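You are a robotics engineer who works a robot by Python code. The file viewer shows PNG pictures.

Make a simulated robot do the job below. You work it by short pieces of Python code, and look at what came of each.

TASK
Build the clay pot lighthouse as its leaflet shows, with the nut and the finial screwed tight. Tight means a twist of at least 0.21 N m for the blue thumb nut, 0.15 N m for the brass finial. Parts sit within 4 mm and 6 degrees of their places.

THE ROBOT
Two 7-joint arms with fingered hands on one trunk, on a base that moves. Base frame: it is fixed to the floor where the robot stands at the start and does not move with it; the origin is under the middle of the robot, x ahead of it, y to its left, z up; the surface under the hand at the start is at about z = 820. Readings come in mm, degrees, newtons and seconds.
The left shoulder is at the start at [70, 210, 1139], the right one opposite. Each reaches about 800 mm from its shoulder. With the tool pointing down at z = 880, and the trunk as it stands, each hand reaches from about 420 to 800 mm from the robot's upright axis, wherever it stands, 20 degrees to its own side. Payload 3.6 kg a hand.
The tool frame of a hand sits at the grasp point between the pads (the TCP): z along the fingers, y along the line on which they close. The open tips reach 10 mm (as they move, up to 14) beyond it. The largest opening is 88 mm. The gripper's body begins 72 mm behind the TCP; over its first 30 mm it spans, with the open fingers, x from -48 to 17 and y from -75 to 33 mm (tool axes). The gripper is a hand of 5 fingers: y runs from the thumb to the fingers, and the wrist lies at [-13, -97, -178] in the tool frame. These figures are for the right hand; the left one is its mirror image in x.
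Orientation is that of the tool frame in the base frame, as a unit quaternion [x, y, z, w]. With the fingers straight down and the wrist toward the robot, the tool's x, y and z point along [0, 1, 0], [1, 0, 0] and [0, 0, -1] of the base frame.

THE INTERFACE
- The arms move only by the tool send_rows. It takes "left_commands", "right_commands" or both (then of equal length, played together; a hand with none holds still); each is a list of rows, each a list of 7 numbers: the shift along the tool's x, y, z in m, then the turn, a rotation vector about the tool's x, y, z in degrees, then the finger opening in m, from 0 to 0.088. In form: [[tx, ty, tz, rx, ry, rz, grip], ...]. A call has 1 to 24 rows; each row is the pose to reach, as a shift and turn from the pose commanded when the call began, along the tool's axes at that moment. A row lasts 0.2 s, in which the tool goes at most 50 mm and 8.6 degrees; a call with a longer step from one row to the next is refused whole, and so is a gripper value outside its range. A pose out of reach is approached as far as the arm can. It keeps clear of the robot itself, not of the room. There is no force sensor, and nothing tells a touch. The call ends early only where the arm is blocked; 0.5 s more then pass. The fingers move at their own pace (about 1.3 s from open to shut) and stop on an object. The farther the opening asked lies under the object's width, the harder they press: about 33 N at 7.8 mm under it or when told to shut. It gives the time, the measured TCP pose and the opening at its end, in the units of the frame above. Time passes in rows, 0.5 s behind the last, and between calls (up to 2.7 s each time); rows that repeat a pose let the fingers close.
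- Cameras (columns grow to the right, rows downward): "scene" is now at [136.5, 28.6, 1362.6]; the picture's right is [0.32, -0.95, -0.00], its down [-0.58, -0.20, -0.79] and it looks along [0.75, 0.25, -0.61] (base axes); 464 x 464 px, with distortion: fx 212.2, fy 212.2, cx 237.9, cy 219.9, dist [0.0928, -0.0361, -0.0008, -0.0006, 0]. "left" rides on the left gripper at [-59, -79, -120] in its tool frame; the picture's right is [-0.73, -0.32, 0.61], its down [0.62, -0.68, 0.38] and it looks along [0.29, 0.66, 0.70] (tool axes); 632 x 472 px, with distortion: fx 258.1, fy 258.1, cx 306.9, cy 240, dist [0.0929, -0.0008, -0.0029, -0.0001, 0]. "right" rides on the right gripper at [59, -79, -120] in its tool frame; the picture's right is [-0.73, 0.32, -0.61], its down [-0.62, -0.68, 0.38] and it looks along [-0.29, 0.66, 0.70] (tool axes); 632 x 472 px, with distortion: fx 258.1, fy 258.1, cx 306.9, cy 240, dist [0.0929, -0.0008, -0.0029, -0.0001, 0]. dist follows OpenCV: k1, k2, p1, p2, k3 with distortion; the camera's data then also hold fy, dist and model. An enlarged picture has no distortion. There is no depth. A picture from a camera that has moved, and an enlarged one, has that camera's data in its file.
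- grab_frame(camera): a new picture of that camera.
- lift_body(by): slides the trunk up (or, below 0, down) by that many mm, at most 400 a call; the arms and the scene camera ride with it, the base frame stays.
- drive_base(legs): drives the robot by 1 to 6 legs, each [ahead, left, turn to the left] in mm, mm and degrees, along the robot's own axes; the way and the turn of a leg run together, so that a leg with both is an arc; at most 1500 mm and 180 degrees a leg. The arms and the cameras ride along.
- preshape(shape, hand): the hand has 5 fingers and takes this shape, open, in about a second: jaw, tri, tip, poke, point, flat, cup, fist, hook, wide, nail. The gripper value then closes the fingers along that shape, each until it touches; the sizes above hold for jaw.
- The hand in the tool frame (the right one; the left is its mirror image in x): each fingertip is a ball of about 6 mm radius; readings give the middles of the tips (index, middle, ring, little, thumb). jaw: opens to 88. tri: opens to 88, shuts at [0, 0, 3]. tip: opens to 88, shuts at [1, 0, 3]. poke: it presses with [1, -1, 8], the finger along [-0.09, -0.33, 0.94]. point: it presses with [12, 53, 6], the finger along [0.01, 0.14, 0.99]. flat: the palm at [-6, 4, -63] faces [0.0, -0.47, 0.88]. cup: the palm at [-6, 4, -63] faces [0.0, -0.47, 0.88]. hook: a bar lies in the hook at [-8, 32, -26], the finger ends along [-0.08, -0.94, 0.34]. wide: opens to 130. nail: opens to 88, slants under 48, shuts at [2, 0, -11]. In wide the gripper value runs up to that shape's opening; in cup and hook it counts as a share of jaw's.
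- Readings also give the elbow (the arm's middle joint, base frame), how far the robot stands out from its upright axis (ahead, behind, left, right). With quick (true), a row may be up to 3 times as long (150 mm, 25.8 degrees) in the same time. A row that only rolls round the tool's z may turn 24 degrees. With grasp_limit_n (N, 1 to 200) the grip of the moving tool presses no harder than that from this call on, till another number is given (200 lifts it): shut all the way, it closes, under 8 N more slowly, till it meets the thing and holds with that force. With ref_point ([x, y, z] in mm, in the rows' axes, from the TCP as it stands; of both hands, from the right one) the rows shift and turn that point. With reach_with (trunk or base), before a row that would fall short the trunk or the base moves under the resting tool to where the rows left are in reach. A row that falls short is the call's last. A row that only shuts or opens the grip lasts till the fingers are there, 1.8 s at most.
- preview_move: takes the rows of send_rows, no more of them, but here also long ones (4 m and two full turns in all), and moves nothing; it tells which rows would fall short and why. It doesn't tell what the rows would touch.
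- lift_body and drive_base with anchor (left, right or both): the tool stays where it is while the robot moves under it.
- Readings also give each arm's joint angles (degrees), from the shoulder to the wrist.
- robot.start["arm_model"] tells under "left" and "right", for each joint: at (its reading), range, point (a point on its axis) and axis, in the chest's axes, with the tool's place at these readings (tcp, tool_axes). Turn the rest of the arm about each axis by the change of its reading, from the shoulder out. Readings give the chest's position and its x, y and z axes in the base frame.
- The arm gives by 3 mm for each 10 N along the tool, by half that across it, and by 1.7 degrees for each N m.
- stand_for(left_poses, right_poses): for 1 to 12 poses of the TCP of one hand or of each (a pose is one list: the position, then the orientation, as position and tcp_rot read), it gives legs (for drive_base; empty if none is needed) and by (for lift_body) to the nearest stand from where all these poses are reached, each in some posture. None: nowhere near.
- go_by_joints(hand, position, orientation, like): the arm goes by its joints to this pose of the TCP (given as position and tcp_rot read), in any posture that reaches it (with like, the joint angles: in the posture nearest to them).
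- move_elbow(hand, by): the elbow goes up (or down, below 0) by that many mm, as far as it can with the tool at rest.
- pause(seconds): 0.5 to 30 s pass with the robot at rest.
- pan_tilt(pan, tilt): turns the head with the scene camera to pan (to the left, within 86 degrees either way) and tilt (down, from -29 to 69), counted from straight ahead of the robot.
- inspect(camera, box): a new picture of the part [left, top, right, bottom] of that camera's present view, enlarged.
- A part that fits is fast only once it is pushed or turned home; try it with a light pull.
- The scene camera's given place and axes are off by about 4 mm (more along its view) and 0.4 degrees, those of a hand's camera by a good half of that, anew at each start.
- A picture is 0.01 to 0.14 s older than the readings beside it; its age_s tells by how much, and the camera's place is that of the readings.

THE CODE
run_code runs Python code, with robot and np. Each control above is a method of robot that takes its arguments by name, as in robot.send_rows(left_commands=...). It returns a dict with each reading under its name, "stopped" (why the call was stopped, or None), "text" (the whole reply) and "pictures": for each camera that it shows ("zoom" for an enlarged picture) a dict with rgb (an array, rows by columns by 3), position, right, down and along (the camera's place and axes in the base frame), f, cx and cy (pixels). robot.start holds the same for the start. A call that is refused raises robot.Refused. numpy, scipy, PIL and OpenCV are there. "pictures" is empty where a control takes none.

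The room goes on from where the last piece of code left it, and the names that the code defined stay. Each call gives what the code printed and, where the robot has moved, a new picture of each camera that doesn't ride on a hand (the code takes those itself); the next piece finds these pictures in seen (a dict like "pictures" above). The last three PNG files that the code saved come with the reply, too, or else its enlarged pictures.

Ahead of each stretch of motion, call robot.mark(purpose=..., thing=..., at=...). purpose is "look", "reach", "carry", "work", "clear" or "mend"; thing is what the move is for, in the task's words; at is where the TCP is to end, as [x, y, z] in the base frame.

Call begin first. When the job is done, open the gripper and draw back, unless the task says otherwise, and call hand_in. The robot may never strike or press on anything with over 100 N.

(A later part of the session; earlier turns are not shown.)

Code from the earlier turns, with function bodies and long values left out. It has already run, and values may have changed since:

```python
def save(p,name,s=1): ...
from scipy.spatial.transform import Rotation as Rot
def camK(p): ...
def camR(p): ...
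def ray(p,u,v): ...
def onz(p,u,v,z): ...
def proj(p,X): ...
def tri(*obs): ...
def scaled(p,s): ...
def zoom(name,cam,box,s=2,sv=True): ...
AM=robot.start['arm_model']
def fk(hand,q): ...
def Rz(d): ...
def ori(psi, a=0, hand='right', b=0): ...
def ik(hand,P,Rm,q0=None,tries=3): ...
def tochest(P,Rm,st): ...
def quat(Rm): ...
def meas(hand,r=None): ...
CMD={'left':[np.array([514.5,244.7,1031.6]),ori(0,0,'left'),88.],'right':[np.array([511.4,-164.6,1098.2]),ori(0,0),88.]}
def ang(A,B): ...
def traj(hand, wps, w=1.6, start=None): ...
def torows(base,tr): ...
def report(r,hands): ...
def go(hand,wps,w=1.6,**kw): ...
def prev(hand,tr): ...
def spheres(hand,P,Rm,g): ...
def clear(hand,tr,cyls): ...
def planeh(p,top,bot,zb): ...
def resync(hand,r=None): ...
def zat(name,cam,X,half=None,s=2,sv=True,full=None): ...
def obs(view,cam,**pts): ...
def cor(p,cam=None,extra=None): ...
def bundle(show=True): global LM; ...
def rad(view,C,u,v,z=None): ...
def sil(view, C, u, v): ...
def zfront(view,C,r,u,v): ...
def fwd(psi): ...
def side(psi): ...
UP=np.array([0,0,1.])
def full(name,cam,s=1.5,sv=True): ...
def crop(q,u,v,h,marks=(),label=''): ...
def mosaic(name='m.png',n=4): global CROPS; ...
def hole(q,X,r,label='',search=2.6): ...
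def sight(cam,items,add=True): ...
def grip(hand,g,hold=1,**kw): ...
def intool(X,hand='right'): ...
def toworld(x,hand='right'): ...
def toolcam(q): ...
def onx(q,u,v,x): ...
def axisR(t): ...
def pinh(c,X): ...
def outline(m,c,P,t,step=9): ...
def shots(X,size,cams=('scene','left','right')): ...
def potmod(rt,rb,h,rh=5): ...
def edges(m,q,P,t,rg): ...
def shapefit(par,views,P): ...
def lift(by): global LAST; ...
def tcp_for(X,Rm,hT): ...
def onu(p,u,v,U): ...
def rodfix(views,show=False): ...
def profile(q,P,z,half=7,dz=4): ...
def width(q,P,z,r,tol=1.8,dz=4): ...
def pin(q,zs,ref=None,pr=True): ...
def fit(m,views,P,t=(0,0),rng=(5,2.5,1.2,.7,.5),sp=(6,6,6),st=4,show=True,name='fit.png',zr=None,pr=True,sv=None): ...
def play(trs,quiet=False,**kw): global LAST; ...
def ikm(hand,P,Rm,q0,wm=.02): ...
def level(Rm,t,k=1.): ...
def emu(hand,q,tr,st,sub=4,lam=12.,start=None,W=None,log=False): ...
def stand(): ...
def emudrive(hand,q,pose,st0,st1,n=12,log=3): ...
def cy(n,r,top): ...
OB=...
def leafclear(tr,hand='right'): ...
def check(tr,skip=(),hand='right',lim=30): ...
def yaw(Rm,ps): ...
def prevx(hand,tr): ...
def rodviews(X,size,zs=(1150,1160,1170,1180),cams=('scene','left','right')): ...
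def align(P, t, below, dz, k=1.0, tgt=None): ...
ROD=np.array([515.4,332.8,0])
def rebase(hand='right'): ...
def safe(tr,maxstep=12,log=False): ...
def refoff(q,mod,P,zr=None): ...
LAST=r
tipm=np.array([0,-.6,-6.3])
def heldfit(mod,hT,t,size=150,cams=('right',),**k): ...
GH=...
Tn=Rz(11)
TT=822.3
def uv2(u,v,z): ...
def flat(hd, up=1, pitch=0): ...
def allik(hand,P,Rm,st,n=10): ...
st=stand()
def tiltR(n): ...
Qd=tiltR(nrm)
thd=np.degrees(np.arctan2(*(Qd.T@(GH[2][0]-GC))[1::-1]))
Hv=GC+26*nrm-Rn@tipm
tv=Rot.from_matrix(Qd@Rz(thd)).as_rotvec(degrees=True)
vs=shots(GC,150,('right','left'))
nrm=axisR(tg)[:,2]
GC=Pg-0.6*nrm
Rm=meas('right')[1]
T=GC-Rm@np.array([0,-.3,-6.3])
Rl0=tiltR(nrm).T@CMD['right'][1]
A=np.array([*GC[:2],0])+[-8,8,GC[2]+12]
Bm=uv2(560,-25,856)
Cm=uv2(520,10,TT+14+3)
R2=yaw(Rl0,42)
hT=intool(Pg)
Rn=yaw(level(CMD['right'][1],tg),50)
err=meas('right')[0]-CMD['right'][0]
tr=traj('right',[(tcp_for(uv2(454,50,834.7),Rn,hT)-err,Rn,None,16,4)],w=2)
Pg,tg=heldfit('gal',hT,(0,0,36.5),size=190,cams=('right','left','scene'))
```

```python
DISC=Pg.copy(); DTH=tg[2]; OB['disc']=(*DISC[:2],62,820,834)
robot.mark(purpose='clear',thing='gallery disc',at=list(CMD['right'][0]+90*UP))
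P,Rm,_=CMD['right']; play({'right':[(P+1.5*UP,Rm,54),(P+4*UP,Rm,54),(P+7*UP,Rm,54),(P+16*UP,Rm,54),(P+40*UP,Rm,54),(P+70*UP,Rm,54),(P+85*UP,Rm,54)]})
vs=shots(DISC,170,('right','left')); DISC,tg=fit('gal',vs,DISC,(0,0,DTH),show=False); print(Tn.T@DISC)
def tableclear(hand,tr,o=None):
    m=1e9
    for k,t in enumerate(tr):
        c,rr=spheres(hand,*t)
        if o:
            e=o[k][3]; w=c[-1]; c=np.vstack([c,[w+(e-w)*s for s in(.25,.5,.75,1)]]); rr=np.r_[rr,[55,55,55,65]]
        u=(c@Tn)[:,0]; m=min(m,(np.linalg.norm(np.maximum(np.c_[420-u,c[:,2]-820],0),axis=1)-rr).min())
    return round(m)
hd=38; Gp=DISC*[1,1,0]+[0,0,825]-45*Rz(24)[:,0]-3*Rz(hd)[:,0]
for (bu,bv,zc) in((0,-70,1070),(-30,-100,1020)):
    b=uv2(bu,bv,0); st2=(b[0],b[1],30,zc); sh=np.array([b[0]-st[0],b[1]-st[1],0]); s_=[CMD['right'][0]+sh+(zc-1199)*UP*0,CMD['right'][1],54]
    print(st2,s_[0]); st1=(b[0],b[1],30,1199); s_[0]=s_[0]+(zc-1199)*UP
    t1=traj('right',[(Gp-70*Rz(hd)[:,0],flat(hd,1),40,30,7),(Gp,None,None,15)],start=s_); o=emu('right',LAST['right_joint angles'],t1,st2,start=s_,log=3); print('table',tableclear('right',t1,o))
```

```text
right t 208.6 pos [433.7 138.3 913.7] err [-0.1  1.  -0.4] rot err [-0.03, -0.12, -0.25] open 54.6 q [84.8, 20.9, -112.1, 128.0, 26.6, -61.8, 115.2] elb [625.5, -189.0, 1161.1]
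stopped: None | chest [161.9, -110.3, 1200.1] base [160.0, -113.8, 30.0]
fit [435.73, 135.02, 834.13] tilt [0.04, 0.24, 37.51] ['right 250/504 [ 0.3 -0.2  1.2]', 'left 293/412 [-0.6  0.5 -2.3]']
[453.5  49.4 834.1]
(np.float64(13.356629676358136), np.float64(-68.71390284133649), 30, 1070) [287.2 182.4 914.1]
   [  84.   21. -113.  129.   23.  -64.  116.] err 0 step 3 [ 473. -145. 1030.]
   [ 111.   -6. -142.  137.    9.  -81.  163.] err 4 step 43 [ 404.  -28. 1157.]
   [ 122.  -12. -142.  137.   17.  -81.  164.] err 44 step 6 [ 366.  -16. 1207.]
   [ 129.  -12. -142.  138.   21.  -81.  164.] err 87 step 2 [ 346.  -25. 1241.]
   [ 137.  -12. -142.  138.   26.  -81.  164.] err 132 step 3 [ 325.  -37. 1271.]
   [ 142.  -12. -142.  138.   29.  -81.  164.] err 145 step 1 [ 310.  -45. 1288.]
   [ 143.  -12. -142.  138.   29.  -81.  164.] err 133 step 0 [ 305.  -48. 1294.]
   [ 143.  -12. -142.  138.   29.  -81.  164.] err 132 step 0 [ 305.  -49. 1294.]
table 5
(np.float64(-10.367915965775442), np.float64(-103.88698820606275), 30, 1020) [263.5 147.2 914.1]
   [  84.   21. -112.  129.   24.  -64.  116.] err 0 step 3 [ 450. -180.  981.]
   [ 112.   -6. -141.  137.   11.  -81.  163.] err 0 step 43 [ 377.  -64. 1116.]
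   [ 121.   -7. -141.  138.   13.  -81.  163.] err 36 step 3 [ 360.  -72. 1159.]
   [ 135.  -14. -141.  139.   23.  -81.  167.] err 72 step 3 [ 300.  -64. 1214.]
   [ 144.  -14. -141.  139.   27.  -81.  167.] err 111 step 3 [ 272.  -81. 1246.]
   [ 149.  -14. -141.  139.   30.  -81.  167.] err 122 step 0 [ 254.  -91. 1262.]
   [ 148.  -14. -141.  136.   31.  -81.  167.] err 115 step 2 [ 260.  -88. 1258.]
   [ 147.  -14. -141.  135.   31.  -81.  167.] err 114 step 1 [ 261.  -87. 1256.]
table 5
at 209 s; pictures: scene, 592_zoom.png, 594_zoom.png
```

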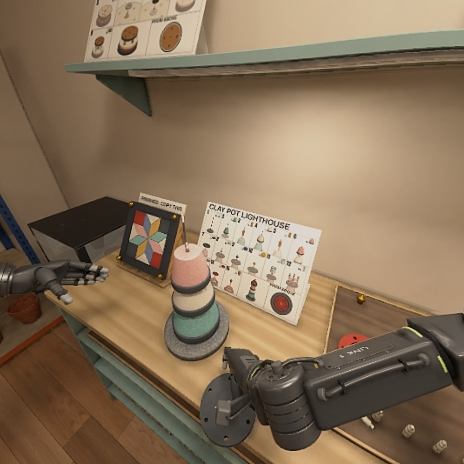

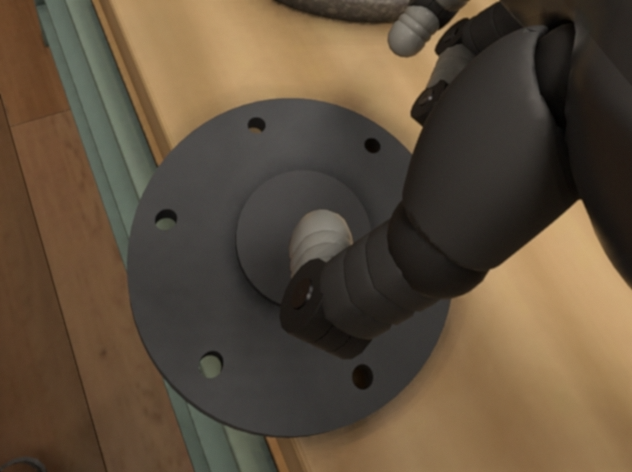

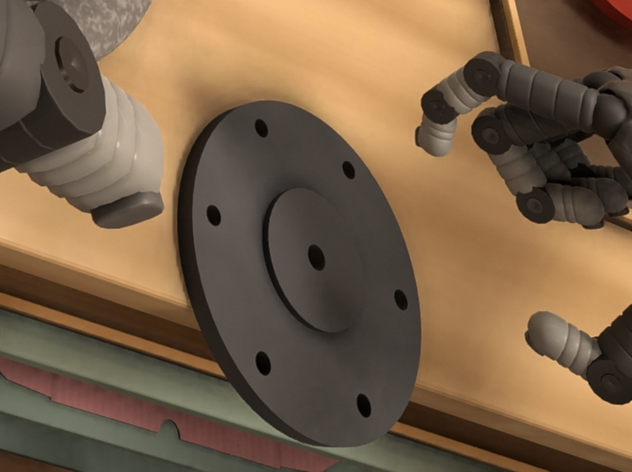

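```python
def jpath(hand,qa,qb,st,n,g=54):
    out=[]
    for k in range(1,n+1):
        s=k/n; s=s*s*(3-2*s)*.6+s*.4; q=np.array(qa)+(np.array(qb)-qa)*s; p,R,pts,_=fk(hand,q); out.append(((Rz(st[2])@p+[st[0],st[1],st[3]],Rz(st[2])@R,g),(q,0,0,Rz(st[2])@pts[3]+[st[0],st[1],st[3]])))
    return [a for a,b in out],[b for a,b in out]
qn=np.array(LAST['right_joint angles'],float)
for (bu,bv,zc) in((-30,-100,1080),):
    b=uv2(bu,bv,0); st2=(b[0],b[1],30,zc); sth=(b[0],b[1],30,1200)
    Ppre=Gp-60*Rz(hd)[:,0]
    sols=allik('right',Ppre,flat(hd,1),st2,14); print(sols)
    for qg,_ in sols:
        t,o=jpath('right',qn,qg,sth,24); p0,R0,_,_=fk('right',qn); s_=[Rz(30)@p0+[b[0],b[1],1200],Rz(30)@R0,54]
        e=emu('right',qn,t,sth,start=s_); Pz=np.array([x[0] for x in t])
        print(qg,'-> emu',e[-1][0].round(),'err',round(max(x[1] for x in e)),'step',round(max(x[2] for x in e)),'table',tableclear('right',t,e),'max deg/row',round(max(ang(a[1],b_[1]) for a,b_ in zip(t,t[1:])),1),'u range',(Pz@Tn)[:,0].min().round(),(Pz@Tn)[:,0].max().round(),'z',Pz[:,2].min().round(),Pz[:,2].max().round(),'v',(Pz@Tn)[:,1].min().round(),(Pz@Tn)[:,1].max().round())
```

```text
[([-14.0, 13.0, -43.0, 104.0, -144.0, -53.0, 133.0], 19), ([-24.0, -3.0, -26.0, 104.0, 5.0, 46.0, -22.0], 19), ([-4.0, 20.0, -55.0, 104.0, 51.0, 62.0, -58.0], 19)]
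[-14.0, 13.0, -43.0, 104.0, -144.0, -53.0, 133.0] -> emu [  17.   28.  -83.  104. -109.  -81.  111.] err 0 step 8 table 106 max deg/row 6.9 u range 277.0 385.0 z 922.0 1047.0 v 11.0 190.0
[-24.0, -3.0, -26.0, 104.0, 5.0, 46.0, -22.0] -> emu [-31. -23. -10. 104. -31.  51.   7.] err 0 step 12 table 108 max deg/row 9.4 u range 143.0 354.0 z 919.0 1098.0 v 13.0 220.0
[-4.0, 20.0, -55.0, 104.0, 51.0, 62.0, -58.0] -> emu [-30. -22. -11. 104. -28.  50.   4.] err 0 step 11 table 108 max deg/row 10.3 u range 144.0 356.0 z 913.0 1028.0 v 11.0 179.0
at 209 s; pictures: none, as the robot has not moved
```

```python
for (bu,bv) in((-30,-100),(-10,-50)):
    b=uv2(bu,bv,0); Pj=Gp-75*Rz(hd)[:,0]+150*UP
    qj,e=ikm('right',*tochest(Pj,flat(hd,1),(b[0],b[1],30,1200)),np.array([5,28,-62,110,60,60,-62.])); print('stand',b,'qj',qj.round(),e)
    t,o=jpath('right',qn,qj,(b[0],b[1],30,1200),24); print('table',tableclear('right',t,o),np.array([x[0] for x in t]).round()[::4].tolist())
    s_=[Pj-110*UP,flat(hd,1),40]; t1=traj('right',[(Gp-50*Rz(hd)[:,0],None,40,25),(Gp,None,None,15),(Gp+30*UP,flat(hd,1,8),None,10)],start=s_); o=emu('right',qj,t1,(b[0],b[1],30,1090),start=s_,log=3); print('table',tableclear('right',[x for x in t1],o))
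    s_=[t1[-1][0]+200*UP,t1[-1][1],0]; Tr=ROD-45*Rz(42)[:,0]
    t2=traj('right',[(Tr+1230*UP-90*Rz(60)[:,0],flat(42,1,8),None,30),(Tr+1230*UP,None,None,20),(Tr+1115*UP,None,None,20)],start=s_); o=emu('right',o[-1][0],t2,(b[0],b[1],30,1290),start=s_,log=4)
```

```text
stand [ -10.4 -103.9    0. ] qj [ -4.  24. -58. 112.  55.  61. -65.] 3.0777670420347154e-05
table 124 [[244.0, 146.0, 915.0], [167.0, 153.0, 917.0], [102.0, 168.0, 960.0], [115.0, 187.0, 1022.0], [206.0, 176.0, 1041.0], [299.0, 116.0, 1005.0]]
   [ -3.  23. -58. 110.  55.  62. -64.] err 0 step 2 [ 201. -338.  798.]
   [  2.  20. -58.  98.  55.  64. -57.] err 0 step 2 [ 216. -309.  794.]
   [  7.  17. -57.  93.  55.  64. -54.] err 0 step 1 [ 232. -286.  794.]
   [  9.  17. -58.  93.  52.  67. -53.] err 0 step 0 [ 241. -280.  796.]
   [  9.  17. -58.  93.  52.  67. -53.] err 0 step 0 [ 241. -280.  796.]
table 3
   [ 10.  17. -57.  94.  52.  66. -54.] err 0 step 1 [ 243. -276.  997.]
   [ 18.  10. -52.  99.  60.  50. -63.] err 0 step 4 [ 264. -223. 1004.]
   [ 29.   0. -47.  92.  67.  41. -67.] err 0 step 5 [ 285. -152. 1031.]
   [ 40.  -6. -50.  70.  63.  48. -55.] err 0 step 5 [ 306. -100. 1070.]
   [ 39.  -8. -56.  54.  57.  60. -43.] err 0 step 5 [ 298.  -95. 1069.]
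   [ 40.  -9. -57.  48.  56.  64. -39.] err 0 step 2 [ 293.  -87. 1071.]
stand [ -0.3 -51.    0. ] qj [-14.  30. -53. 118.  49.  61. -60.] 6.604468264877101e-05
table 114 [[253.0, 198.0, 915.0], [174.0, 203.0, 919.0], [111.0, 212.0, 965.0], [131.0, 220.0, 1023.0], [222.0, 193.0, 1035.0], [304.0, 120.0, 1000.0]]
   [-13.  29. -53. 116.  49.  62. -59.] err 0 step 2 [ 187. -335.  815.]
   [ -7.  25. -52. 105.  50.  63. -53.] err 0 step 2 [ 203. -305.  803.]
   [ -2.  23. -51. 102.  50.  63. -51.] err 0 step 1 [ 219. -283.  799.]
   [ -0.  23. -52. 101.  47.  66. -50.] err 0 step 0 [ 227. -277.  799.]
   [ -0.  23. -52. 101.  47.  66. -50.] err 0 step 0 [ 227. -277.  799.]
table 3
   [  0.  23. -52. 102.  47.  64. -50.] err 0 step 2 [ 229. -274.  999.]
   [  8.  15. -47. 110.  56.  46. -61.] err 0 step 5 [ 248. -219.  995.]
   [ 19.   4. -42. 105.  64.  34. -68.] err 0 step 4 [ 267. -140. 1007.]
   [ 30.  -1. -45.  86.  60.  40. -59.] err 0 step 4 [ 298.  -93. 1035.]
   [ 29.   1. -51.  73.  54.  53. -47.] err 0 step 4 [ 298.  -99. 1032.]
   [ 30.   0. -53.  68.  53.  57. -44.] err 0 step 1 [ 297.  -96. 1033.]
at 209 s; pictures: none, as the robot has not moved
```

```python
robot.mark(purpose='mend',thing='gallery disc',at=list(Gp))
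r=robot.drive_base(legs=[[-107,134,0]]); LAST=r; resync('right'); resync('left'); print(r['robot x, y, heading'],r['stopped'],r['right_position'],r['left_position'])
r=robot.go_by_joints(hand='right',position=list(map(float,Pj)),orientation=quat(flat(hd,1)),like=list(map(float,qj))); LAST=r
CMD['right']=[Pj.copy(),flat(hd,1),88]; report(r,['right'])
r=robot.preshape(shape='tri',hand='right'); LAST=r
lift(-110)
full('a','right'); full('b','left');
```

```text
[2.9, -47.7, 29.7] None [272.2, 200.8, 915.7] [173.1, 496.2, 1082.9]
Traceback (most recent call last):
  File "code95", line 3, in <module>
    r=robot.go_by_joints(hand='right',position=list(map(float,Pj)),orientation=quat(flat(hd,1)),like=list(map(float,qj))); LAST=r
Refused: it found no way there; nothing moved
at 210 s; pictures: scene
```

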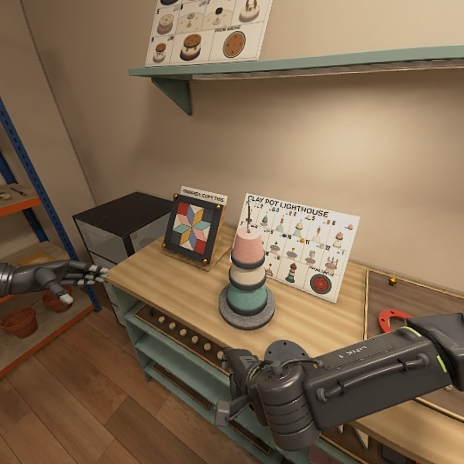

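```python
st=stand(); qn=np.array(LAST['right_joint angles'],float); print(st,qn)
from scipy.interpolate import CubicSpline
def jspline(hand,Q,st,n,g=54):
    Q=np.array(Q,float); d=np.r_[0,np.cumsum(np.linalg.norm(np.diff(Q,axis=0),axis=1))]; cs=CubicSpline(d/d[-1],Q,bc_type='natural'); T=[]
    p0,R0,_,_=fk(hand,Q[0]); Pc,Rc=tochest(*CMD[hand][:2],st); dP=Pc-p0; dR=Rc@R0.T
    for k in range(1,n+1):
        s=k/n; s=s*s*(3-2*s)*.5+s*.5; p,R,_,_=fk(hand,cs(s)); T.append((Rz(st[2])@(p+dP)+[st[0],st[1],st[3]],Rz(st[2])@dR@R,g))
    return T
qj,e=ikm('right',*tochest(Pj,flat(hd,1),st),np.array([0,32,-62,115,55,60,-62.]))
for via in ([45,35,-72,105,40,0,35],[45,45,-80,105,60,-5,10],[50,40,-85,100,75,-10,0],[50,35,-80,100,90,-20,-10]):
    t=jspline('right',[qn,via,qj],st,36); e=emu('right',qn,t,st); Pz=np.array([x[0] for x in t])
    print(via,'-> emu',e[-1][0].round(),'err',round(max(x[1] for x in e)),'step',round(max(x[2] for x in e)),'table',tableclear('right',t,e),'deg/row',round(max(ang(a[1],b_[1]) for a,b_ in zip(t,t[1:])),1),'uvz',(Pz@Tn).min(0).round(),(Pz@Tn).max(0).round(),clear('right',t,{k:OB[k] for k in('tower','tower2','disc')})); prev('right',t)
```

```text
(2.9, -47.7, 29.7, 1200.3) [  84.8   20.7 -112.1  128.    26.6  -62.   115.2]
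[45, 35, -72, 105, 40, 0, 35] -> emu [-42. -16. -11. 119. -27.  49.   9.] err 0 step 8 table 62 deg/row 4.9 uvz [306.   5. 917.] [423. 201. 974.] {'tower': 51, 'tower2': 49, 'disc': 63}
36 rows; every row is in reach
right fingertips at the last pose, as now bent (base frame): [[329.0, 66.0, 1005.0], [308.0, 40.0, 969.0], [311.0, 25.0, 966.0], [313.0, 14.0, 965.0], [328.0, 65.0, 938.0]]
[45, 45, -80, 105, 60, -5, 10] -> emu [-41. -11. -14. 119. -20.  47.   2.] err 0 step 9 table 20 deg/row 5.6 uvz [310.   5. 867.] [432. 144. 973.] {'tower': 79, 'tower2': 86, 'disc': 6}
36 rows; every row is in reach
right fingertips at the last pose, as now bent (base frame): [[329.0, 66.0, 1005.0], [308.0, 40.0, 969.0], [311.0, 25.0, 966.0], [313.0, 14.0, 965.0], [328.0, 65.0, 938.0]]
[50, 40, -85, 100, 75, -10, 0] -> emu [-39.  -4. -19. 119.  -7.  45.  -9.] err 0 step 9 table 5 deg/row 6.1 uvz [310.   5. 845.] [423. 143. 973.] {'tower': 69, 'tower2': 76, 'disc': -10}
36 rows; every row is in reach
right fingertips at the last pose, as now bent (base frame): [[329.0, 66.0, 1005.0], [308.0, 40.0, 969.0], [311.0, 25.0, 966.0], [313.0, 14.0, 965.0], [328.0, 65.0, 938.0]]
[50, 35, -80, 100, 90, -20, -10] -> emu [  3.  38. -74. 119.  62.  76. -70.] err 0 step 12 table 39 deg/row 6.6 uvz [310.   5. 872.] [395. 158. 973.] {'tower': 70, 'tower2': 77, 'disc': 30}
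36 rows; every row is in reach
right fingertips at the last pose, as now bent (base frame): [[329.0, 66.0, 1005.0], [308.0, 40.0, 969.0], [311.0, 25.0, 966.0], [313.0, 14.0, 965.0], [328.0, 65.0, 938.0]]
at 210 s; pictures: scene
```

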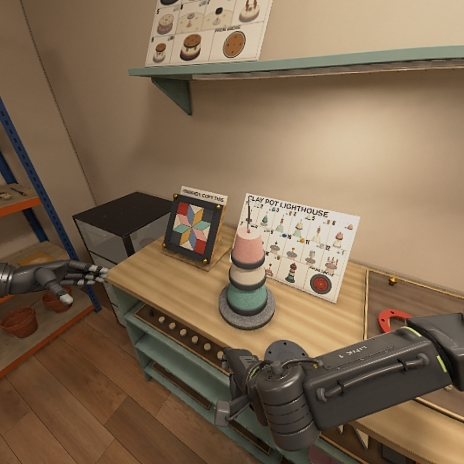

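```python
print(AM['right']['range'])
full('a.png','scene',2); full('b.png','right',1.5); full('c.png','left',1.5)
```

```text
[[-66.0, 170.0], [-23.0, 147.0], [-147.0, 147.0], [2.0, 144.0], [-164.0, 164.0], [-81.0, 81.0], [-172.0, 172.0]]
at 210 s; pictures: a.png.png, b.png.png, c.png.png
```

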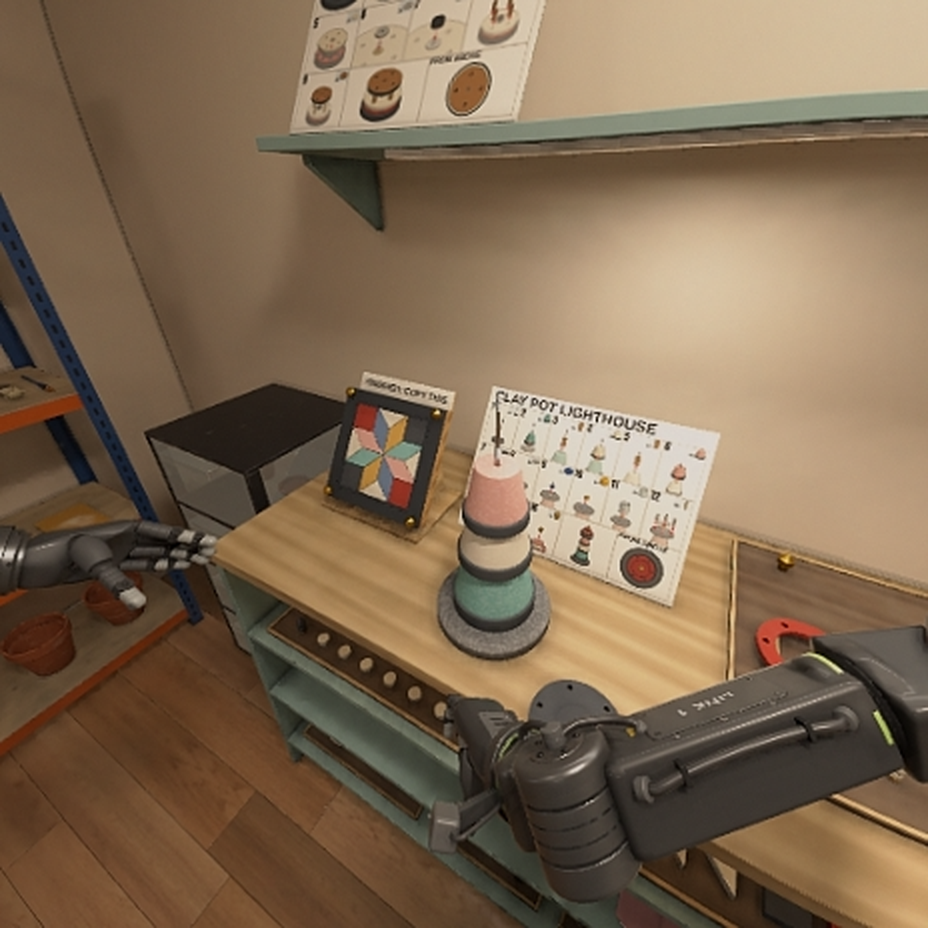

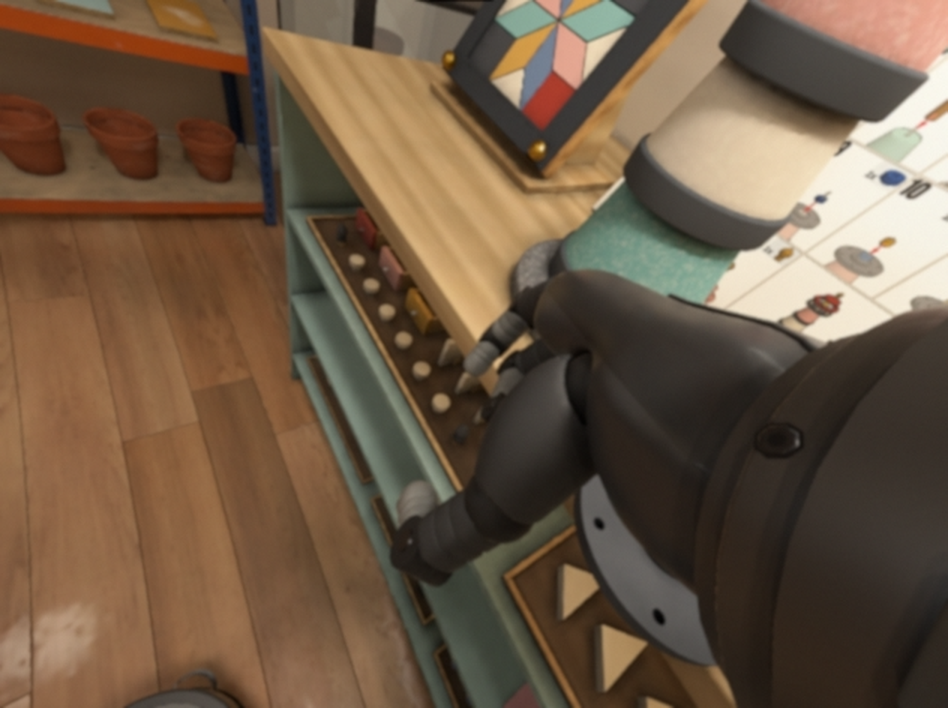

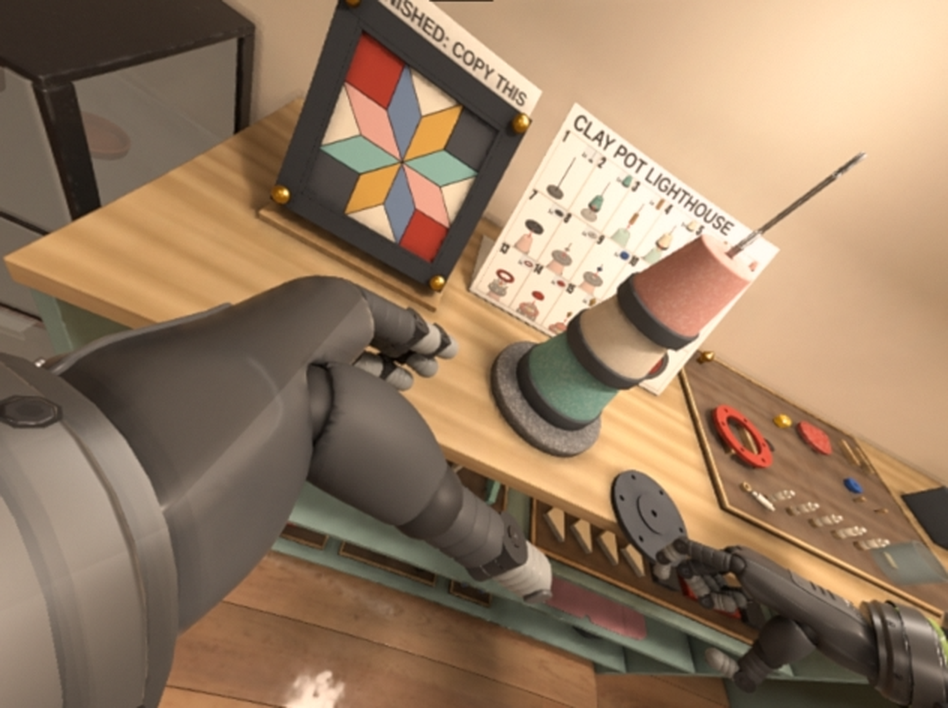

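```python
st=stand(); print(st, LAST['right_joint angles'])
for via in ([45,35,-72,105,40,0,35],[50,35,-80,100,90,-20,-10],[47,35,-76,102,65,-10,12]):
    tr=jspline('right',[qn,via,qj],st,36,g=44)
    o=emu('right',LAST['right_joint angles'],tr,st,log=6)
    print('via',via,'table',tableclear('right',tr,o)); check(tr,lim=70)
    print([np.round(t[0]).tolist() for t in tr[::5]])
    # the rest
    st2=(st[0],st[1],st[2],st[3]-110)
    s0=[tr[-1][0]-110*UP,tr[-1][1],44]
    R=flat(hd,1); tr2=traj('right',[(Gp-45*R[:,2],R,40,20),(Gp,R,38,10)],start=s0)
    o2=emu('right',o[-1][0],tr2,st2,start=s0,log=50); print('table',tableclear('right',tr2,o2))
    st3=(st[0],st[1],st[2],st[3]+100); s1=[Gp+210*UP,flat(hd,1,5),0]
    R2=flat(42,1,5); Ph=np.array([ROD[0],ROD[1],0])-Rz(4)@np.array([43.4,20.1,0])
    tr3=traj('right',[(Gp+[20,60,380],None,None),(Ph+1235*UP,R2,None),(Ph+1115*UP,R2,None)],start=s1)
    o3=emu('right',o2[-1][0],tr3,st3,start=s1,log=4)
```

```text
(2.9, -47.7, 29.7, 1200.3) [84.8, 20.7, -112.1, 128.0, 26.6, -62.0, 115.2]
   [  85.   21. -112.  127.   27.  -59.  114.] err 0 step 3 [ 463. -124. 1165.]
   [  85.   24. -110.  119.   25.  -37.  107.] err 0 step 4 [ 466. -139. 1167.]
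   [ 73.  32. -99. 109.   5. -14. 101.] err 0 step 5 [ 461. -188. 1115.]
   [ 33.  33. -60. 105. -22.   6.  84.] err 0 step 8 [ 377. -244.  981.]
   [ -4.  15. -29. 108. -30.  27.  51.] err 0 step 6 [ 203. -251.  899.]
   [-29.  -5. -16. 114. -29.  42.  23.] err 0 step 4 [  43. -229.  920.]
   [-42. -16. -11. 119. -27.  49.   9.] err 0 step 2 [ -33. -204.  965.]
via [45, 35, -72, 105, 40, 0, 35] table 62
near: {'tower': 53, 'tower2': 51, 'tower3': 66, 'disc': 63} leaflet/wall (280, 477) floor -4
[[272.0, 206.0, 917.0], [282.0, 240.0, 934.0], [322.0, 267.0, 959.0], [371.0, 264.0, 971.0], [380.0, 234.0, 969.0], [357.0, 187.0, 969.0], [341.0, 127.0, 974.0], [335.0, 70.0, 973.0]]
   [-41. -17. -11. 117. -27.  50.   9.] err 0 step 1 [ -29. -202.  852.]
   [-26. -18.  -7. 103. -26.  50.   8.] err 0 step 1 [  27. -161.  817.]
table 5
   [-26. -19.  -8. 105. -27.  47.   8.] err 0 step 2 [  26. -159. 1028.]
   [-18. -22. -20. 122. -36.  19.  10.] err 0 step 8 [  52. -121. 1025.]
   [ 11. -23. -23.  96.   9.  14. -31.] err 0 step 11 [ 170.  -45. 1033.]
   [ 12. -17. -24.  76.  10.  35. -26.] err 0 step 3 [ 191.  -66. 1023.]
   [ 12. -17. -24.  76.  10.  35. -26.] err 0 step 3 [ 191.  -66. 1023.]
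   [  86.   21. -113.  127.   29.  -60.  113.] err 0 step 3 [ 463. -123. 1169.]
   [  93.   21. -119.  117.   51.  -43.   90.] err 0 step 5 [ 465. -124. 1204.]
   [  95.   23. -125.  106.   90.  -18.   40.] err 0 step 12 [ 468. -139. 1210.]
   [  67.   35. -100.  100.  106.  -10.  -13.] err 0 step 7 [ 453. -208. 1090.]
   [ 35.  36. -80. 104.  89.  17. -37.] err 0 step 7 [ 380. -257.  988.]
   [ 15.  37. -76. 113.  75.  54. -58.] err 0 step 6 [ 311. -299.  949.]
   [  3.  38. -74. 119.  62.  76. -70.] err 0 step 3 [ 268. -329.  941.]
via [50, 35, -80, 100, 90, -20, -10] table 40
near: {'disc': 30} leaflet/wall (269, 471) floor -5
[[277.0, 199.0, 911.0], [301.0, 188.0, 890.0], [320.0, 185.0, 882.0], [340.0, 205.0, 882.0], [357.0, 228.0, 873.0], [354.0, 219.0, 884.0], [346.0, 154.0, 930.0], [335.0, 70.0, 973.0]]
   [  4.  37. -74. 117.  63.  76. -69.] err 0 step 1 [ 269. -326.  830.]
   [ 11.  31. -71. 103.  66.  75. -61.] err 0 step 0 [ 286. -282.  820.]
table 5
   [ 11.  31. -70. 105.  67.  73. -62.] err 0 step 2 [ 288. -281. 1031.]
   [ 19.  24. -62. 122.  86.  57. -87.] err 0 step 7 [ 312. -233. 1032.]
   [ 37.   8. -59.  96.  93.  50. -82.] err 0 step 8 [ 344. -114. 1064.]
   [ 35.   6. -67.  76.  78.  60. -59.] err 0 step 3 [ 331. -109. 1056.]
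   [ 35.   6. -67.  76.  78.  60. -59.] err 0 step 3 [ 331. -109. 1056.]
   [  85.   21. -112.  127.   28.  -60.  114.] err 0 step 2 [ 463. -124. 1167.]
   [  90.   22. -115.  118.   38.  -41.   99.] err 0 step 4 [ 466. -130. 1188.]
   [  88.   27. -117.  107.   35.  -15.   87.] err 0 step 4 [ 470. -157. 1178.]
   [ 55.  36. -87. 102.   8.  -3.  74.] err 0 step 8 [ 433. -226. 1051.]
   [  6.  24. -43. 106. -16.  11.  45.] err 0 step 7 [ 264. -264.  916.]
   [-26.   1. -21. 113. -22.  33.  16.] err 0 step 4 [  69. -249.  912.]
   [-41. -11. -14. 119. -19.  47.   2.] err 0 step 2 [ -20. -227.  956.]
via [47, 35, -76, 102, 65, -10, 12] table 57
near: {'tower': 47, 'tower2': 54, 'tower3': 69, 'disc': 45} leaflet/wall (263, 477) floor -5
[[275.0, 203.0, 914.0], [294.0, 216.0, 908.0], [327.0, 232.0, 910.0], [366.0, 245.0, 912.0], [380.0, 241.0, 909.0], [362.0, 208.0, 923.0], [344.0, 142.0, 951.0], [335.0, 70.0, 973.0]]
   [-40. -11. -14. 117. -19.  48.   2.] err 0 step 1 [ -16. -224.  843.]
   [-26. -14. -11. 103. -18.  48.   2.] err 0 step 1 [  39. -181.  810.]
table 5
   [-26. -14. -11. 105. -19.  45.   2.] err 0 step 2 [  38. -178. 1021.]
   [-17. -19. -22. 122. -26.  17.   1.] err 0 step 7 [  62. -131. 1018.]
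   [ 11. -23. -23.  96.   9.  14. -31.] err 0 step 11 [ 170.  -45. 1033.]
   [ 12. -17. -24.  76.  10.  35. -26.] err 0 step 3 [ 191.  -66. 1023.]
   [ 12. -17. -24.  76.  10.  35. -26.] err 0 step 3 [ 191.  -66. 1023.]
at 210 s; pictures: none, as the robot has not moved
```

```python
def bump(tr,d):
    n=len(tr); return [(P+np.array(d)*np.sin(np.pi*(k+1)/n),R,g) for k,(P,R,g) in enumerate(tr)]
for via,d in (([50,35,-80,100,90,-20,-10],[0,0,45]),([50,35,-80,100,90,-20,-10],[-10,-10,60]),([50,35,-80,100,85,-20,-5],[0,0,45])):
    tr=bump(jspline('right',[qn,via,qj],st,32,g=44),d)
    o=emu('right',LAST['right_joint angles'],tr,st,log=6)
    print('via',via,'table',tableclear('right',tr,o)); check(tr,lim=70)
    print(max(ang(a[1],b[1]) for a,b in zip(tr[:-1],tr[1:])))
```

```text
[  87.   21. -112.  127.   30.  -60.  113.] err 0 step 4 [ 463. -123. 1172.]
   [  97.   22. -118.  118.   61.  -41.   83.] err 0 step 7 [ 465. -131. 1225.]
   [  91.   30. -114.  107.   98.  -23.   25.] err 0 step 9 [ 473. -174. 1194.]
   [  82.   33. -120.  107.  107.   17.  -10.] err 0 step 11 [ 469. -192. 1150.]
   [  62.   33. -120.  114.  106.   67.  -50.] err 0 step 8 [ 441. -210. 1063.]
   [ 16.  39. -86. 118.  71.  80. -72.] err 0 step 8 [ 314. -309.  955.]
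   [  9.  39. -80. 119.  65.  80. -72.] err 0 step 7 [ 288. -322.  947.]
via [50, 35, -80, 100, 90, -20, -10] table 73
near: {'disc': 64} leaflet/wall (282, 472) floor -3
7.464304410739286
   [  87.   21. -112.  127.   30.  -61.  113.] err 0 step 4 [ 463. -124. 1173.]
   [  98.   23. -117.  120.   61.  -43.   84.] err 0 step 7 [ 466. -137. 1229.]
   [  94.   32. -115.  112.   94.  -23.   31.] err 0 step 9 [ 473. -182. 1206.]
   [ 55.  40. -85. 112.  51. -10.  28.] err 0 step 13 [ 433. -248. 1057.]
   [ -7.  21. -38. 117.   6.   5.   9.] err 0 step 8 [ 202. -283.  907.]
   [-35.   1. -23. 119.  -2.  40. -13.] err 0 step 5 [  29. -271.  934.]
   [-38.  -0. -21. 119.  -2.  45. -14.] err 0 step 5 [  15. -268.  941.]
via [50, 35, -80, 100, 90, -20, -10] table 89
near: {} leaflet/wall (297, 483) floor -3
7.464304410739286
   [  86.   21. -112.  127.   30.  -60.  113.] err 0 step 3 [ 463. -124. 1172.]
   [  97.   22. -118.  118.   58.  -41.   85.] err 0 step 6 [ 466. -132. 1223.]
   [  94.   29. -118.  107.   93.  -18.   32.] err 0 step 10 [ 472. -168. 1206.]
   [ 52.  38. -84. 107.  54.  -8.  23.] err 0 step 12 [ 428. -240. 1046.]
   [ -5.  21. -39. 114.  15.   8.   0.] err 0 step 7 [ 209. -279.  907.]
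   [-33.   6. -26. 118.   7.  41. -20.] err 0 step 5 [  48. -284.  929.]
   [-36.   4. -25. 119.   6.  45. -22.] err 0 step 4 [  34. -284.  936.]
via [50, 35, -80, 100, 85, -20, -5] table 72
near: {'tower': 68, 'disc': 65} leaflet/wall (282, 473) floor -3
7.3318485432096345
at 210 s; pictures: none, as the robot has not moved
```

```python
tr=bump(jspline('right',[qn,[50,35,-80,100,85,-20,-5],qj],st,32,g=44),[0,0,45])
tr[-1]=(Pj.copy(),flat(hd,1),44)
print(tr[-2][0],ang(tr[-2][1],tr[-1][1]))
safe(tr,16)
robot.mark(purpose='mend',thing='gallery disc',at=Gp.tolist())
r=play({'right':tr})
full('b','right',1.5); full('c','left',1.5)
```

```text
[337.1  86.3 970.3] 4.542555862368967
emu step 15.2 err 0.2 end [-36.   4. -25. 119.   6.  45. -22.]
32 rows; every row is in reach
right t 218.2 pos [333.4  67.1 972.8] err [ 0.2 -1.6 -2.2] rot err [0.03, 0.25, 0.07] open 42.8 q [-35.6, 5.1, -25.3, 118.6, 8.3, 45.5, -23.6] elb [39.6, -289.3, 936.1]
stopped: None | chest [1.5, -48.4, 1198.6] base [2.9, -47.7, 29.7]
at 218 s; pictures: scene, b.png, c.png
```

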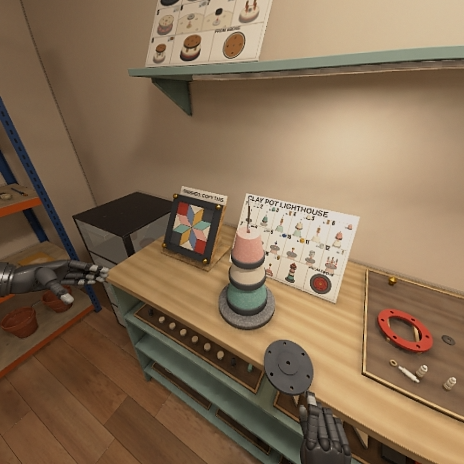

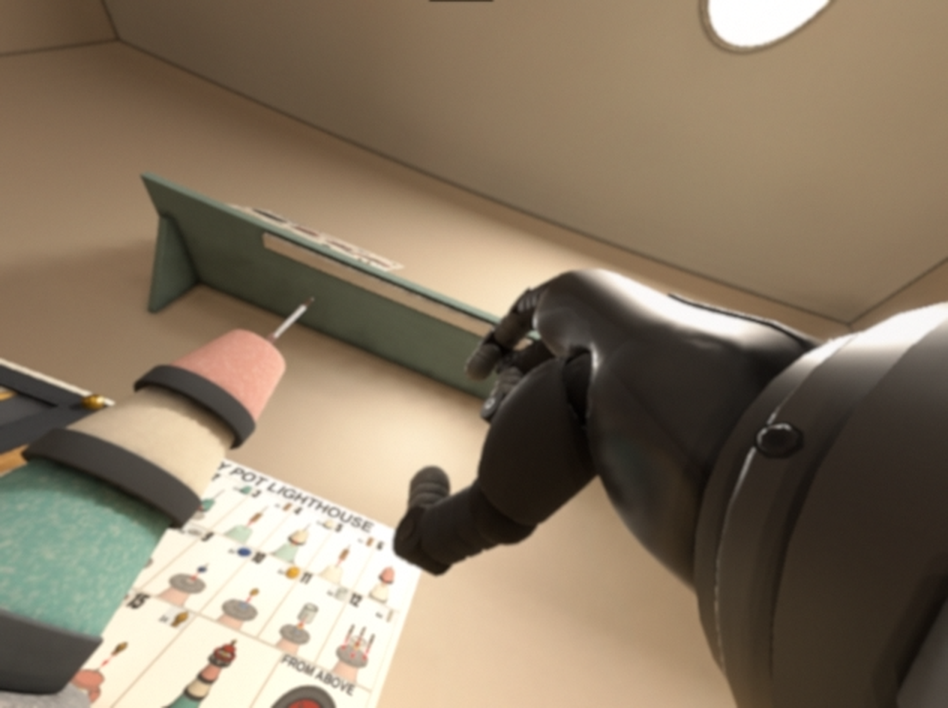

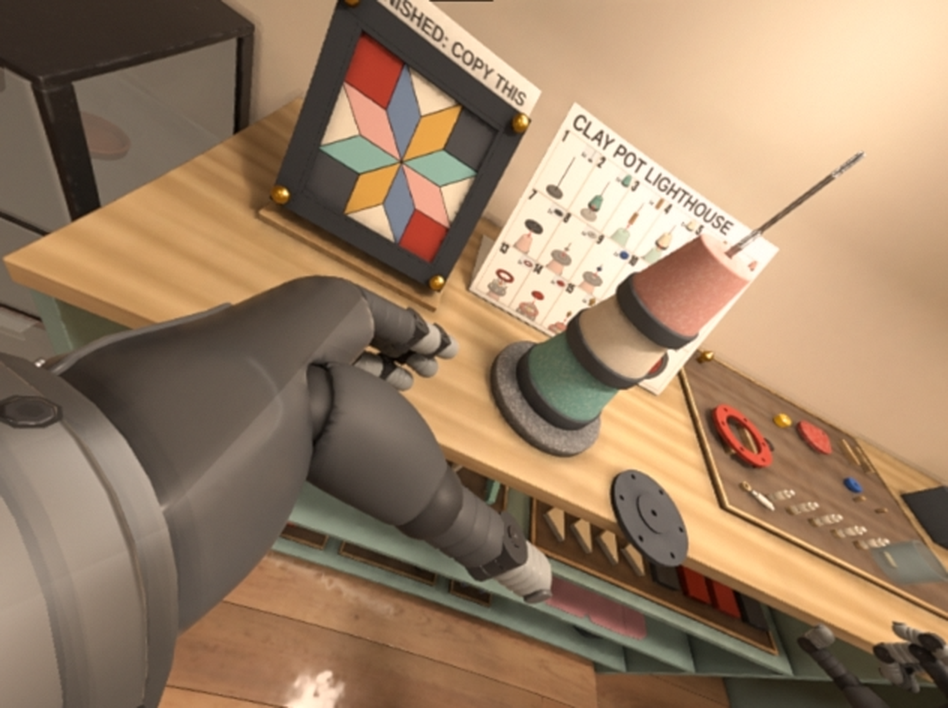

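```python
st=stand(); R=flat(hd,1)
for dz in (0,-50,-110):
    st2=(st[0],st[1],st[2],st[3]+dz); s0=[CMD['right'][0]+dz*UP,R,44]
    tr2=traj('right',[(Gp-60*R[:,2],R,40,35),(Gp,R,38,12)],start=s0)
    o2=emu('right',LAST['right_joint angles'],tr2,st2,start=s0,log=50); print('dz',dz,'table',tableclear('right',tr2,o2))
    for up in (100,180):
        st3=(st[0],st[1],st[2],st[3]+up); s1=[Gp+(up-dz)*UP,flat(hd,1,5),0]
        R2=flat(42,1,5); Ph=np.array([ROD[0],ROD[1],0])-Rz(4)@np.array([43.4,20.1,0])
        tr3=traj('right',[(Gp+[40,70,380],None,None),(Ph+1235*UP,R2,None),(Ph+1115*UP,R2,None)],start=s1)
        print(' up',up); o3=emu('right',o2[-1][0],tr3,st3,start=s1,log=5)
```

```text
[-35.   5. -25. 116.   8.  47. -23.] err 0 step 3 [  40. -286.  932.]
   [-12.  -0. -24.  72.  10.  68. -17.] err 0 step 1 [ 125. -205.  893.]
dz 0 table 5
 up 100
   [-13.  -0. -24.  76.  10.  65. -17.] err 0 step 4 [ 122. -208.  994.]
   [-14.  -7. -24. 112.   9.  27. -26.] err 0 step 8 [ 103. -179.  998.]
   [ 11. -23. -22.  97.  11.  14. -32.] err 0 step 8 [ 170.  -47. 1030.]
   [ 12. -17. -24.  76.  11.  35. -26.] err 0 step 3 [ 192.  -66. 1021.]
 up 180
   [-13.  -0. -24.  75.  10.  65. -17.] err 0 step 3 [ 123. -207. 1074.]
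   [ -9.  -8. -24. 105.   9.  29. -26.] err 0 step 6 [ 119. -159. 1077.]
   [ 13. -17. -24.  70.   9.  41. -24.] err 0 step 9 [ 195.  -65. 1102.]
   [ 16. -17. -24.  56.   9.  52. -21.] err 0 step 4 [ 208.  -59. 1107.]
   [-35.   5. -25. 116.   8.  47. -23.] err 0 step 2 [  40. -286.  882.]
   [-17.   1. -23.  87.  10.  58. -19.] err 0 step 1 [ 106. -224.  848.]
dz -50 table 5
 up 100
   [-17.   1. -24.  90.  10.  55. -19.] err 0 step 3 [ 105. -224.  998.]
   [-11. -10. -24. 117.   9.  19. -28.] err 0 step 8 [ 105. -156. 1000.]
   [ 12. -22. -23.  90.  11.  19. -31.] err 0 step 6 [ 180.  -46. 1031.]
   [ 12. -17. -24.  76.  11.  35. -26.] err 0 step 3 [ 191.  -66. 1021.]
 up 180
   [-17.   1. -24.  90.  10.  55. -19.] err 0 step 3 [ 106. -222. 1078.]
   [ -4. -12. -24. 101.   9.  27. -27.] err 0 step 6 [ 136. -128. 1080.]
   [ 15. -17. -24.  60.   9.  49. -22.] err 0 step 9 [ 204.  -62. 1105.]
   [ 16. -17. -24.  56.   9.  52. -21.] err 0 step 4 [ 208.  -59. 1107.]
   [-34.   5. -25. 116.   8.  47. -23.] err 0 step 3 [  41. -284.  820.]
   [-21.   1. -23. 102.  10.  47. -21.] err 0 step 1 [  90. -235.  792.]
dz -110 table 5
 up 100
   [-21.   1. -23. 104.  10.  44. -22.] err 0 step 2 [  90. -231. 1002.]
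   [ -6. -15. -24. 117.   8.  12. -29.] err 0 step 5 [ 117. -121. 1004.]
   [ 12. -19. -23.  84.  11.  27. -29.] err 0 step 7 [ 184.  -58. 1025.]
   [ 12. -17. -24.  76.  11.  35. -26.] err 0 step 2 [ 191.  -66. 1021.]
 up 180
   [-20.   0. -23. 103.  10.  44. -22.] err 0 step 2 [  92. -228. 1081.]
   [  3. -16. -24.  93.   9.  27. -27.] err 0 step 7 [ 158.  -93. 1089.]
   [ 16. -17. -24.  56.   9.  52. -21.] err 0 step 4 [ 208.  -59. 1107.]
   [ 16. -17. -24.  56.   9.  52. -21.] err 0 step 4 [ 208.  -59. 1107.]
at 218 s; pictures: none, as the robot has not moved
```

```python
s0=[CMD['right'][0],R,44]
tr2=traj('right',[(Gp-60*R[:,2],R,40,35),(Gp,R,38,12)],start=s0)
o2=emu('right',LAST['right_joint angles'],tr2,st,start=s0)
for up in (100,150):
  for h2 in (72,102):
    st3=(st[0],st[1],st[2],st[3]+up); s1=[Gp+up*UP,flat(hd,1,5),0]
    R2=flat(h2,1,5); Ph=np.array([ROD[0],ROD[1],0])-Rz(h2-hd)@np.array([43.4,20.1,0])
    tr3=traj('right',[(Gp+[80,20,380],flat((hd+h2)/2,1,5),None),(Ph+1235*UP,R2,None),(Ph+1115*UP,R2,None)],start=s1)
    print(' up',up,h2); o3=emu('right',o2[-1][0],tr3,st3,start=s1,log=4); check(tr3,lim=70)
```

```text
up 100 72
   [-13.   1. -24.  76.  10.  65. -16.] err 0 step 4 [ 124. -211.  994.]
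   [-12.   9. -22. 109.  13.  34. -11.] err 0 step 8 [ 150. -248.  995.]
   [  6.  12. -22. 118.  20.  10.  -4.] err 0 step 7 [ 241. -214. 1001.]
   [ 29.   9. -38.  89.  23.  21.   6.] err 0 step 6 [ 326. -141. 1042.]
   [ 27.   9. -42.  75.  21.  37.   8.] err 0 step 3 [ 316. -143. 1036.]
near: {'rod': 33, 'tower2': 44, 'tower3': 3, 'disc': 55} leaflet/wall (223, 394) floor -54
 up 100 102
   [-13.   1. -24.  76.  10.  65. -16.] err 0 step 4 [ 126. -213.  994.]
   [ -9.  16. -24. 108.  15.  34.  -2.] err 0 step 7 [ 188. -272. 1001.]
   [ 19.  30. -33. 109.  24.  22.  20.] err 0 step 10 [ 332. -262. 1048.]
   [ 51.  19. -58.  64.  19.  51.  49.] err 0 step 10 [ 414. -141. 1125.]
   [ 49.  11. -61.  43.  17.  68.  47.] err 0 step 4 [ 390. -105. 1109.]
near: {'rod': 33, 'tower2': 44, 'tower3': 3, 'disc': 56} leaflet/wall (134, 335) floor -54
 up 150 72
   [-13.   1. -24.  76.  10.  65. -16.] err 0 step 4 [ 125. -211. 1044.]
   [-10.  10. -23. 106.  14.  35.  -9.] err 0 step 7 [ 164. -250. 1045.]
   [ 11.  12. -29. 104.  18.  20.   1.] err 0 step 7 [ 265. -200. 1057.]
   [ 26.   8. -41.  75.  18.  37.  10.] err 0 step 7 [ 312. -140. 1084.]
   [ 27.   6. -43.  64.  16.  47.  11.] err 0 step 3 [ 308. -130. 1084.]
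near: {'rod': 33, 'tower2': 44, 'tower3': 3} leaflet/wall (223, 394) floor -4
 up 150 102
   [-13.   1. -24.  76.  10.  65. -16.] err 0 step 4 [ 127. -214. 1044.]
   [ -6.  19. -26. 106.  15.  36.   2.] err 0 step 6 [ 208. -276. 1054.]
   [ 28.  27. -42.  92.  18.  36.  30.] err 0 step 11 [ 357. -231. 1110.]
   [ 48.  10. -58.  43.  13.  68.  49.] err 0 step 12 [ 386. -104. 1156.]
   [ 49.   0. -52.  21.   5.  81.  50.] err 3 step 7 [ 366.  -59. 1161.]
near: {'rod': 33, 'tower2': 44, 'tower3': 3} leaflet/wall (134, 335) floor -4
at 218 s; pictures: none, as the robot has not moved
```

```python
r=robot.preshape(shape='tri',hand='right'); LAST=r; print(r['right_opening'],r['right_fingertips'])
R=flat(hd,1); CMD['right'][2]=80
tr=traj('right',[(Gp-70*R[:,2]+25*UP,R,44,35),(Gp-42*R[:,2],R,42,18)]); tr=[(P,Rm,42) for P,Rm,g in tr]
safe(tr); r=play({'right':tr}); print(r['right_fingertips'])
P,t=fit('gal',shots(DISC,190,('scene','left','right')),DISC,(0,0,37))
```

```text
78.4 [[6.8, 46.9, 2.6], [-8.6, 45.7, 4.1], [-21.2, -6.5, -46.1], [-30.8, -6.9, -50.6], [1.3, -48.9, 2.7]]
emu step 8.1 err 0.0 end [-19.   2. -24.  77.   9.  70. -17.]
8 rows; every row is in reach
right t 221.7 pos [359.3  89.9 823.6] err [ 0.1  0.9 -1.4] rot err [-0.0, 0.0, 0.17] open 41.1 q [-15.0, 8.0, -34.6, 76.8, 21.3, 72.2, -25.5] elb [131.1, -250.1, 898.1]
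stopped: None | chest [1.7, -47.7, 1199.3] base [2.9, -47.7, 29.7]
[[6.4, 25.4, 2.3], [-8.5, 26.6, 2.2], [-21.2, -6.5, -46.1], [-31.3, -6.6, -51.9], [0.2, -26.3, 2.6]]
fit [434.96, 135.57, 833.98] tilt [0.06, 0.21, 37.41] ['scene 308/380 [-0.7 -0.2  0.6]', 'left 257/377 [ 0.9  0.  -1.1]', 'right 65/171 [-0.1  0.1  0.2]']
at 222 s; pictures: scene, fit.png
```

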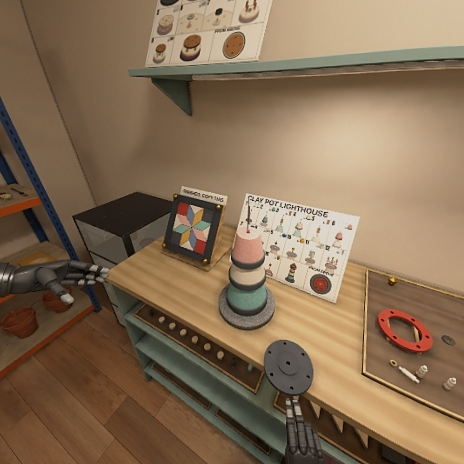

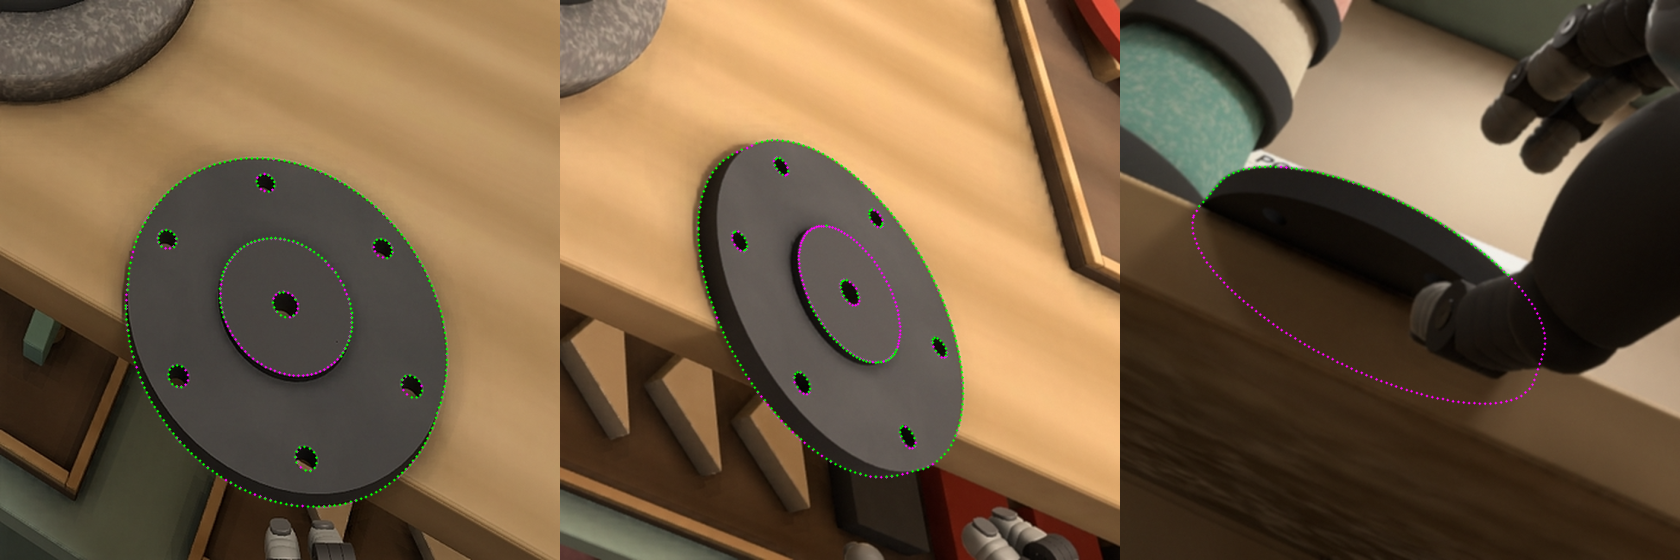

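```python
Gp2=Gp+[-0.5,-0.2,1.0]
tr=traj('right',[(Gp2,R,30,12)]); safe(tr); r=play({'right':tr}); print(r['right_fingertips'])
r=grip('right',0,hold=2,grasp_limit_n=33)
P,t=fit('gal',shots(DISC,190,('scene','left','right')),DISC,(0,0,37)); print(intool(P))
```

```text
emu step 1.4 err 0.0 end [ -9.   6. -34.  72.  22.  70. -24.]
6 rows; every row is in reach
right t 223.3 pos [390.6 115.4 824.8] err [-1.2  0.7 -1.2] rot err [-0.04, 0.29, -0.12] open 30.3 q [-9.1, 5.7, -33.7, 72.0, 21.8, 70.1, -24.3] elb [152.8, -222.3, 895.0]
stopped: None | chest [1.8, -47.6, 1199.3] base [2.9, -47.7, 29.7]
[[7.4, 20.5, 3.2], [-7.2, 20.8, 2.6], [-21.2, -6.5, -46.1], [-30.4, -7.1, -52.0], [0.1, -21.5, 1.9]]
opening 4.0 tips [[7.7, 9.0, 2.9], [-7.2, 8.9, 3.3], [-22.1, -6.2, -49.5], [-30.1, -6.4, -55.4], [1.3, -6.7, 2.4]] pos err [-1.3  0.5 -1.1]
fit [435.15, 135.66, 833.94] tilt [-0.0, 0.11, 37.43] ['scene 292/380 [-0.9 -0.   0.4]', 'left 239/377 [-0.2  1.2 -0.5]', 'right 54/180 [ 0.4 -0.4  0.1]']
[-11.3   9.2  47.8]
at 225 s; pictures: scene, fit.png
```

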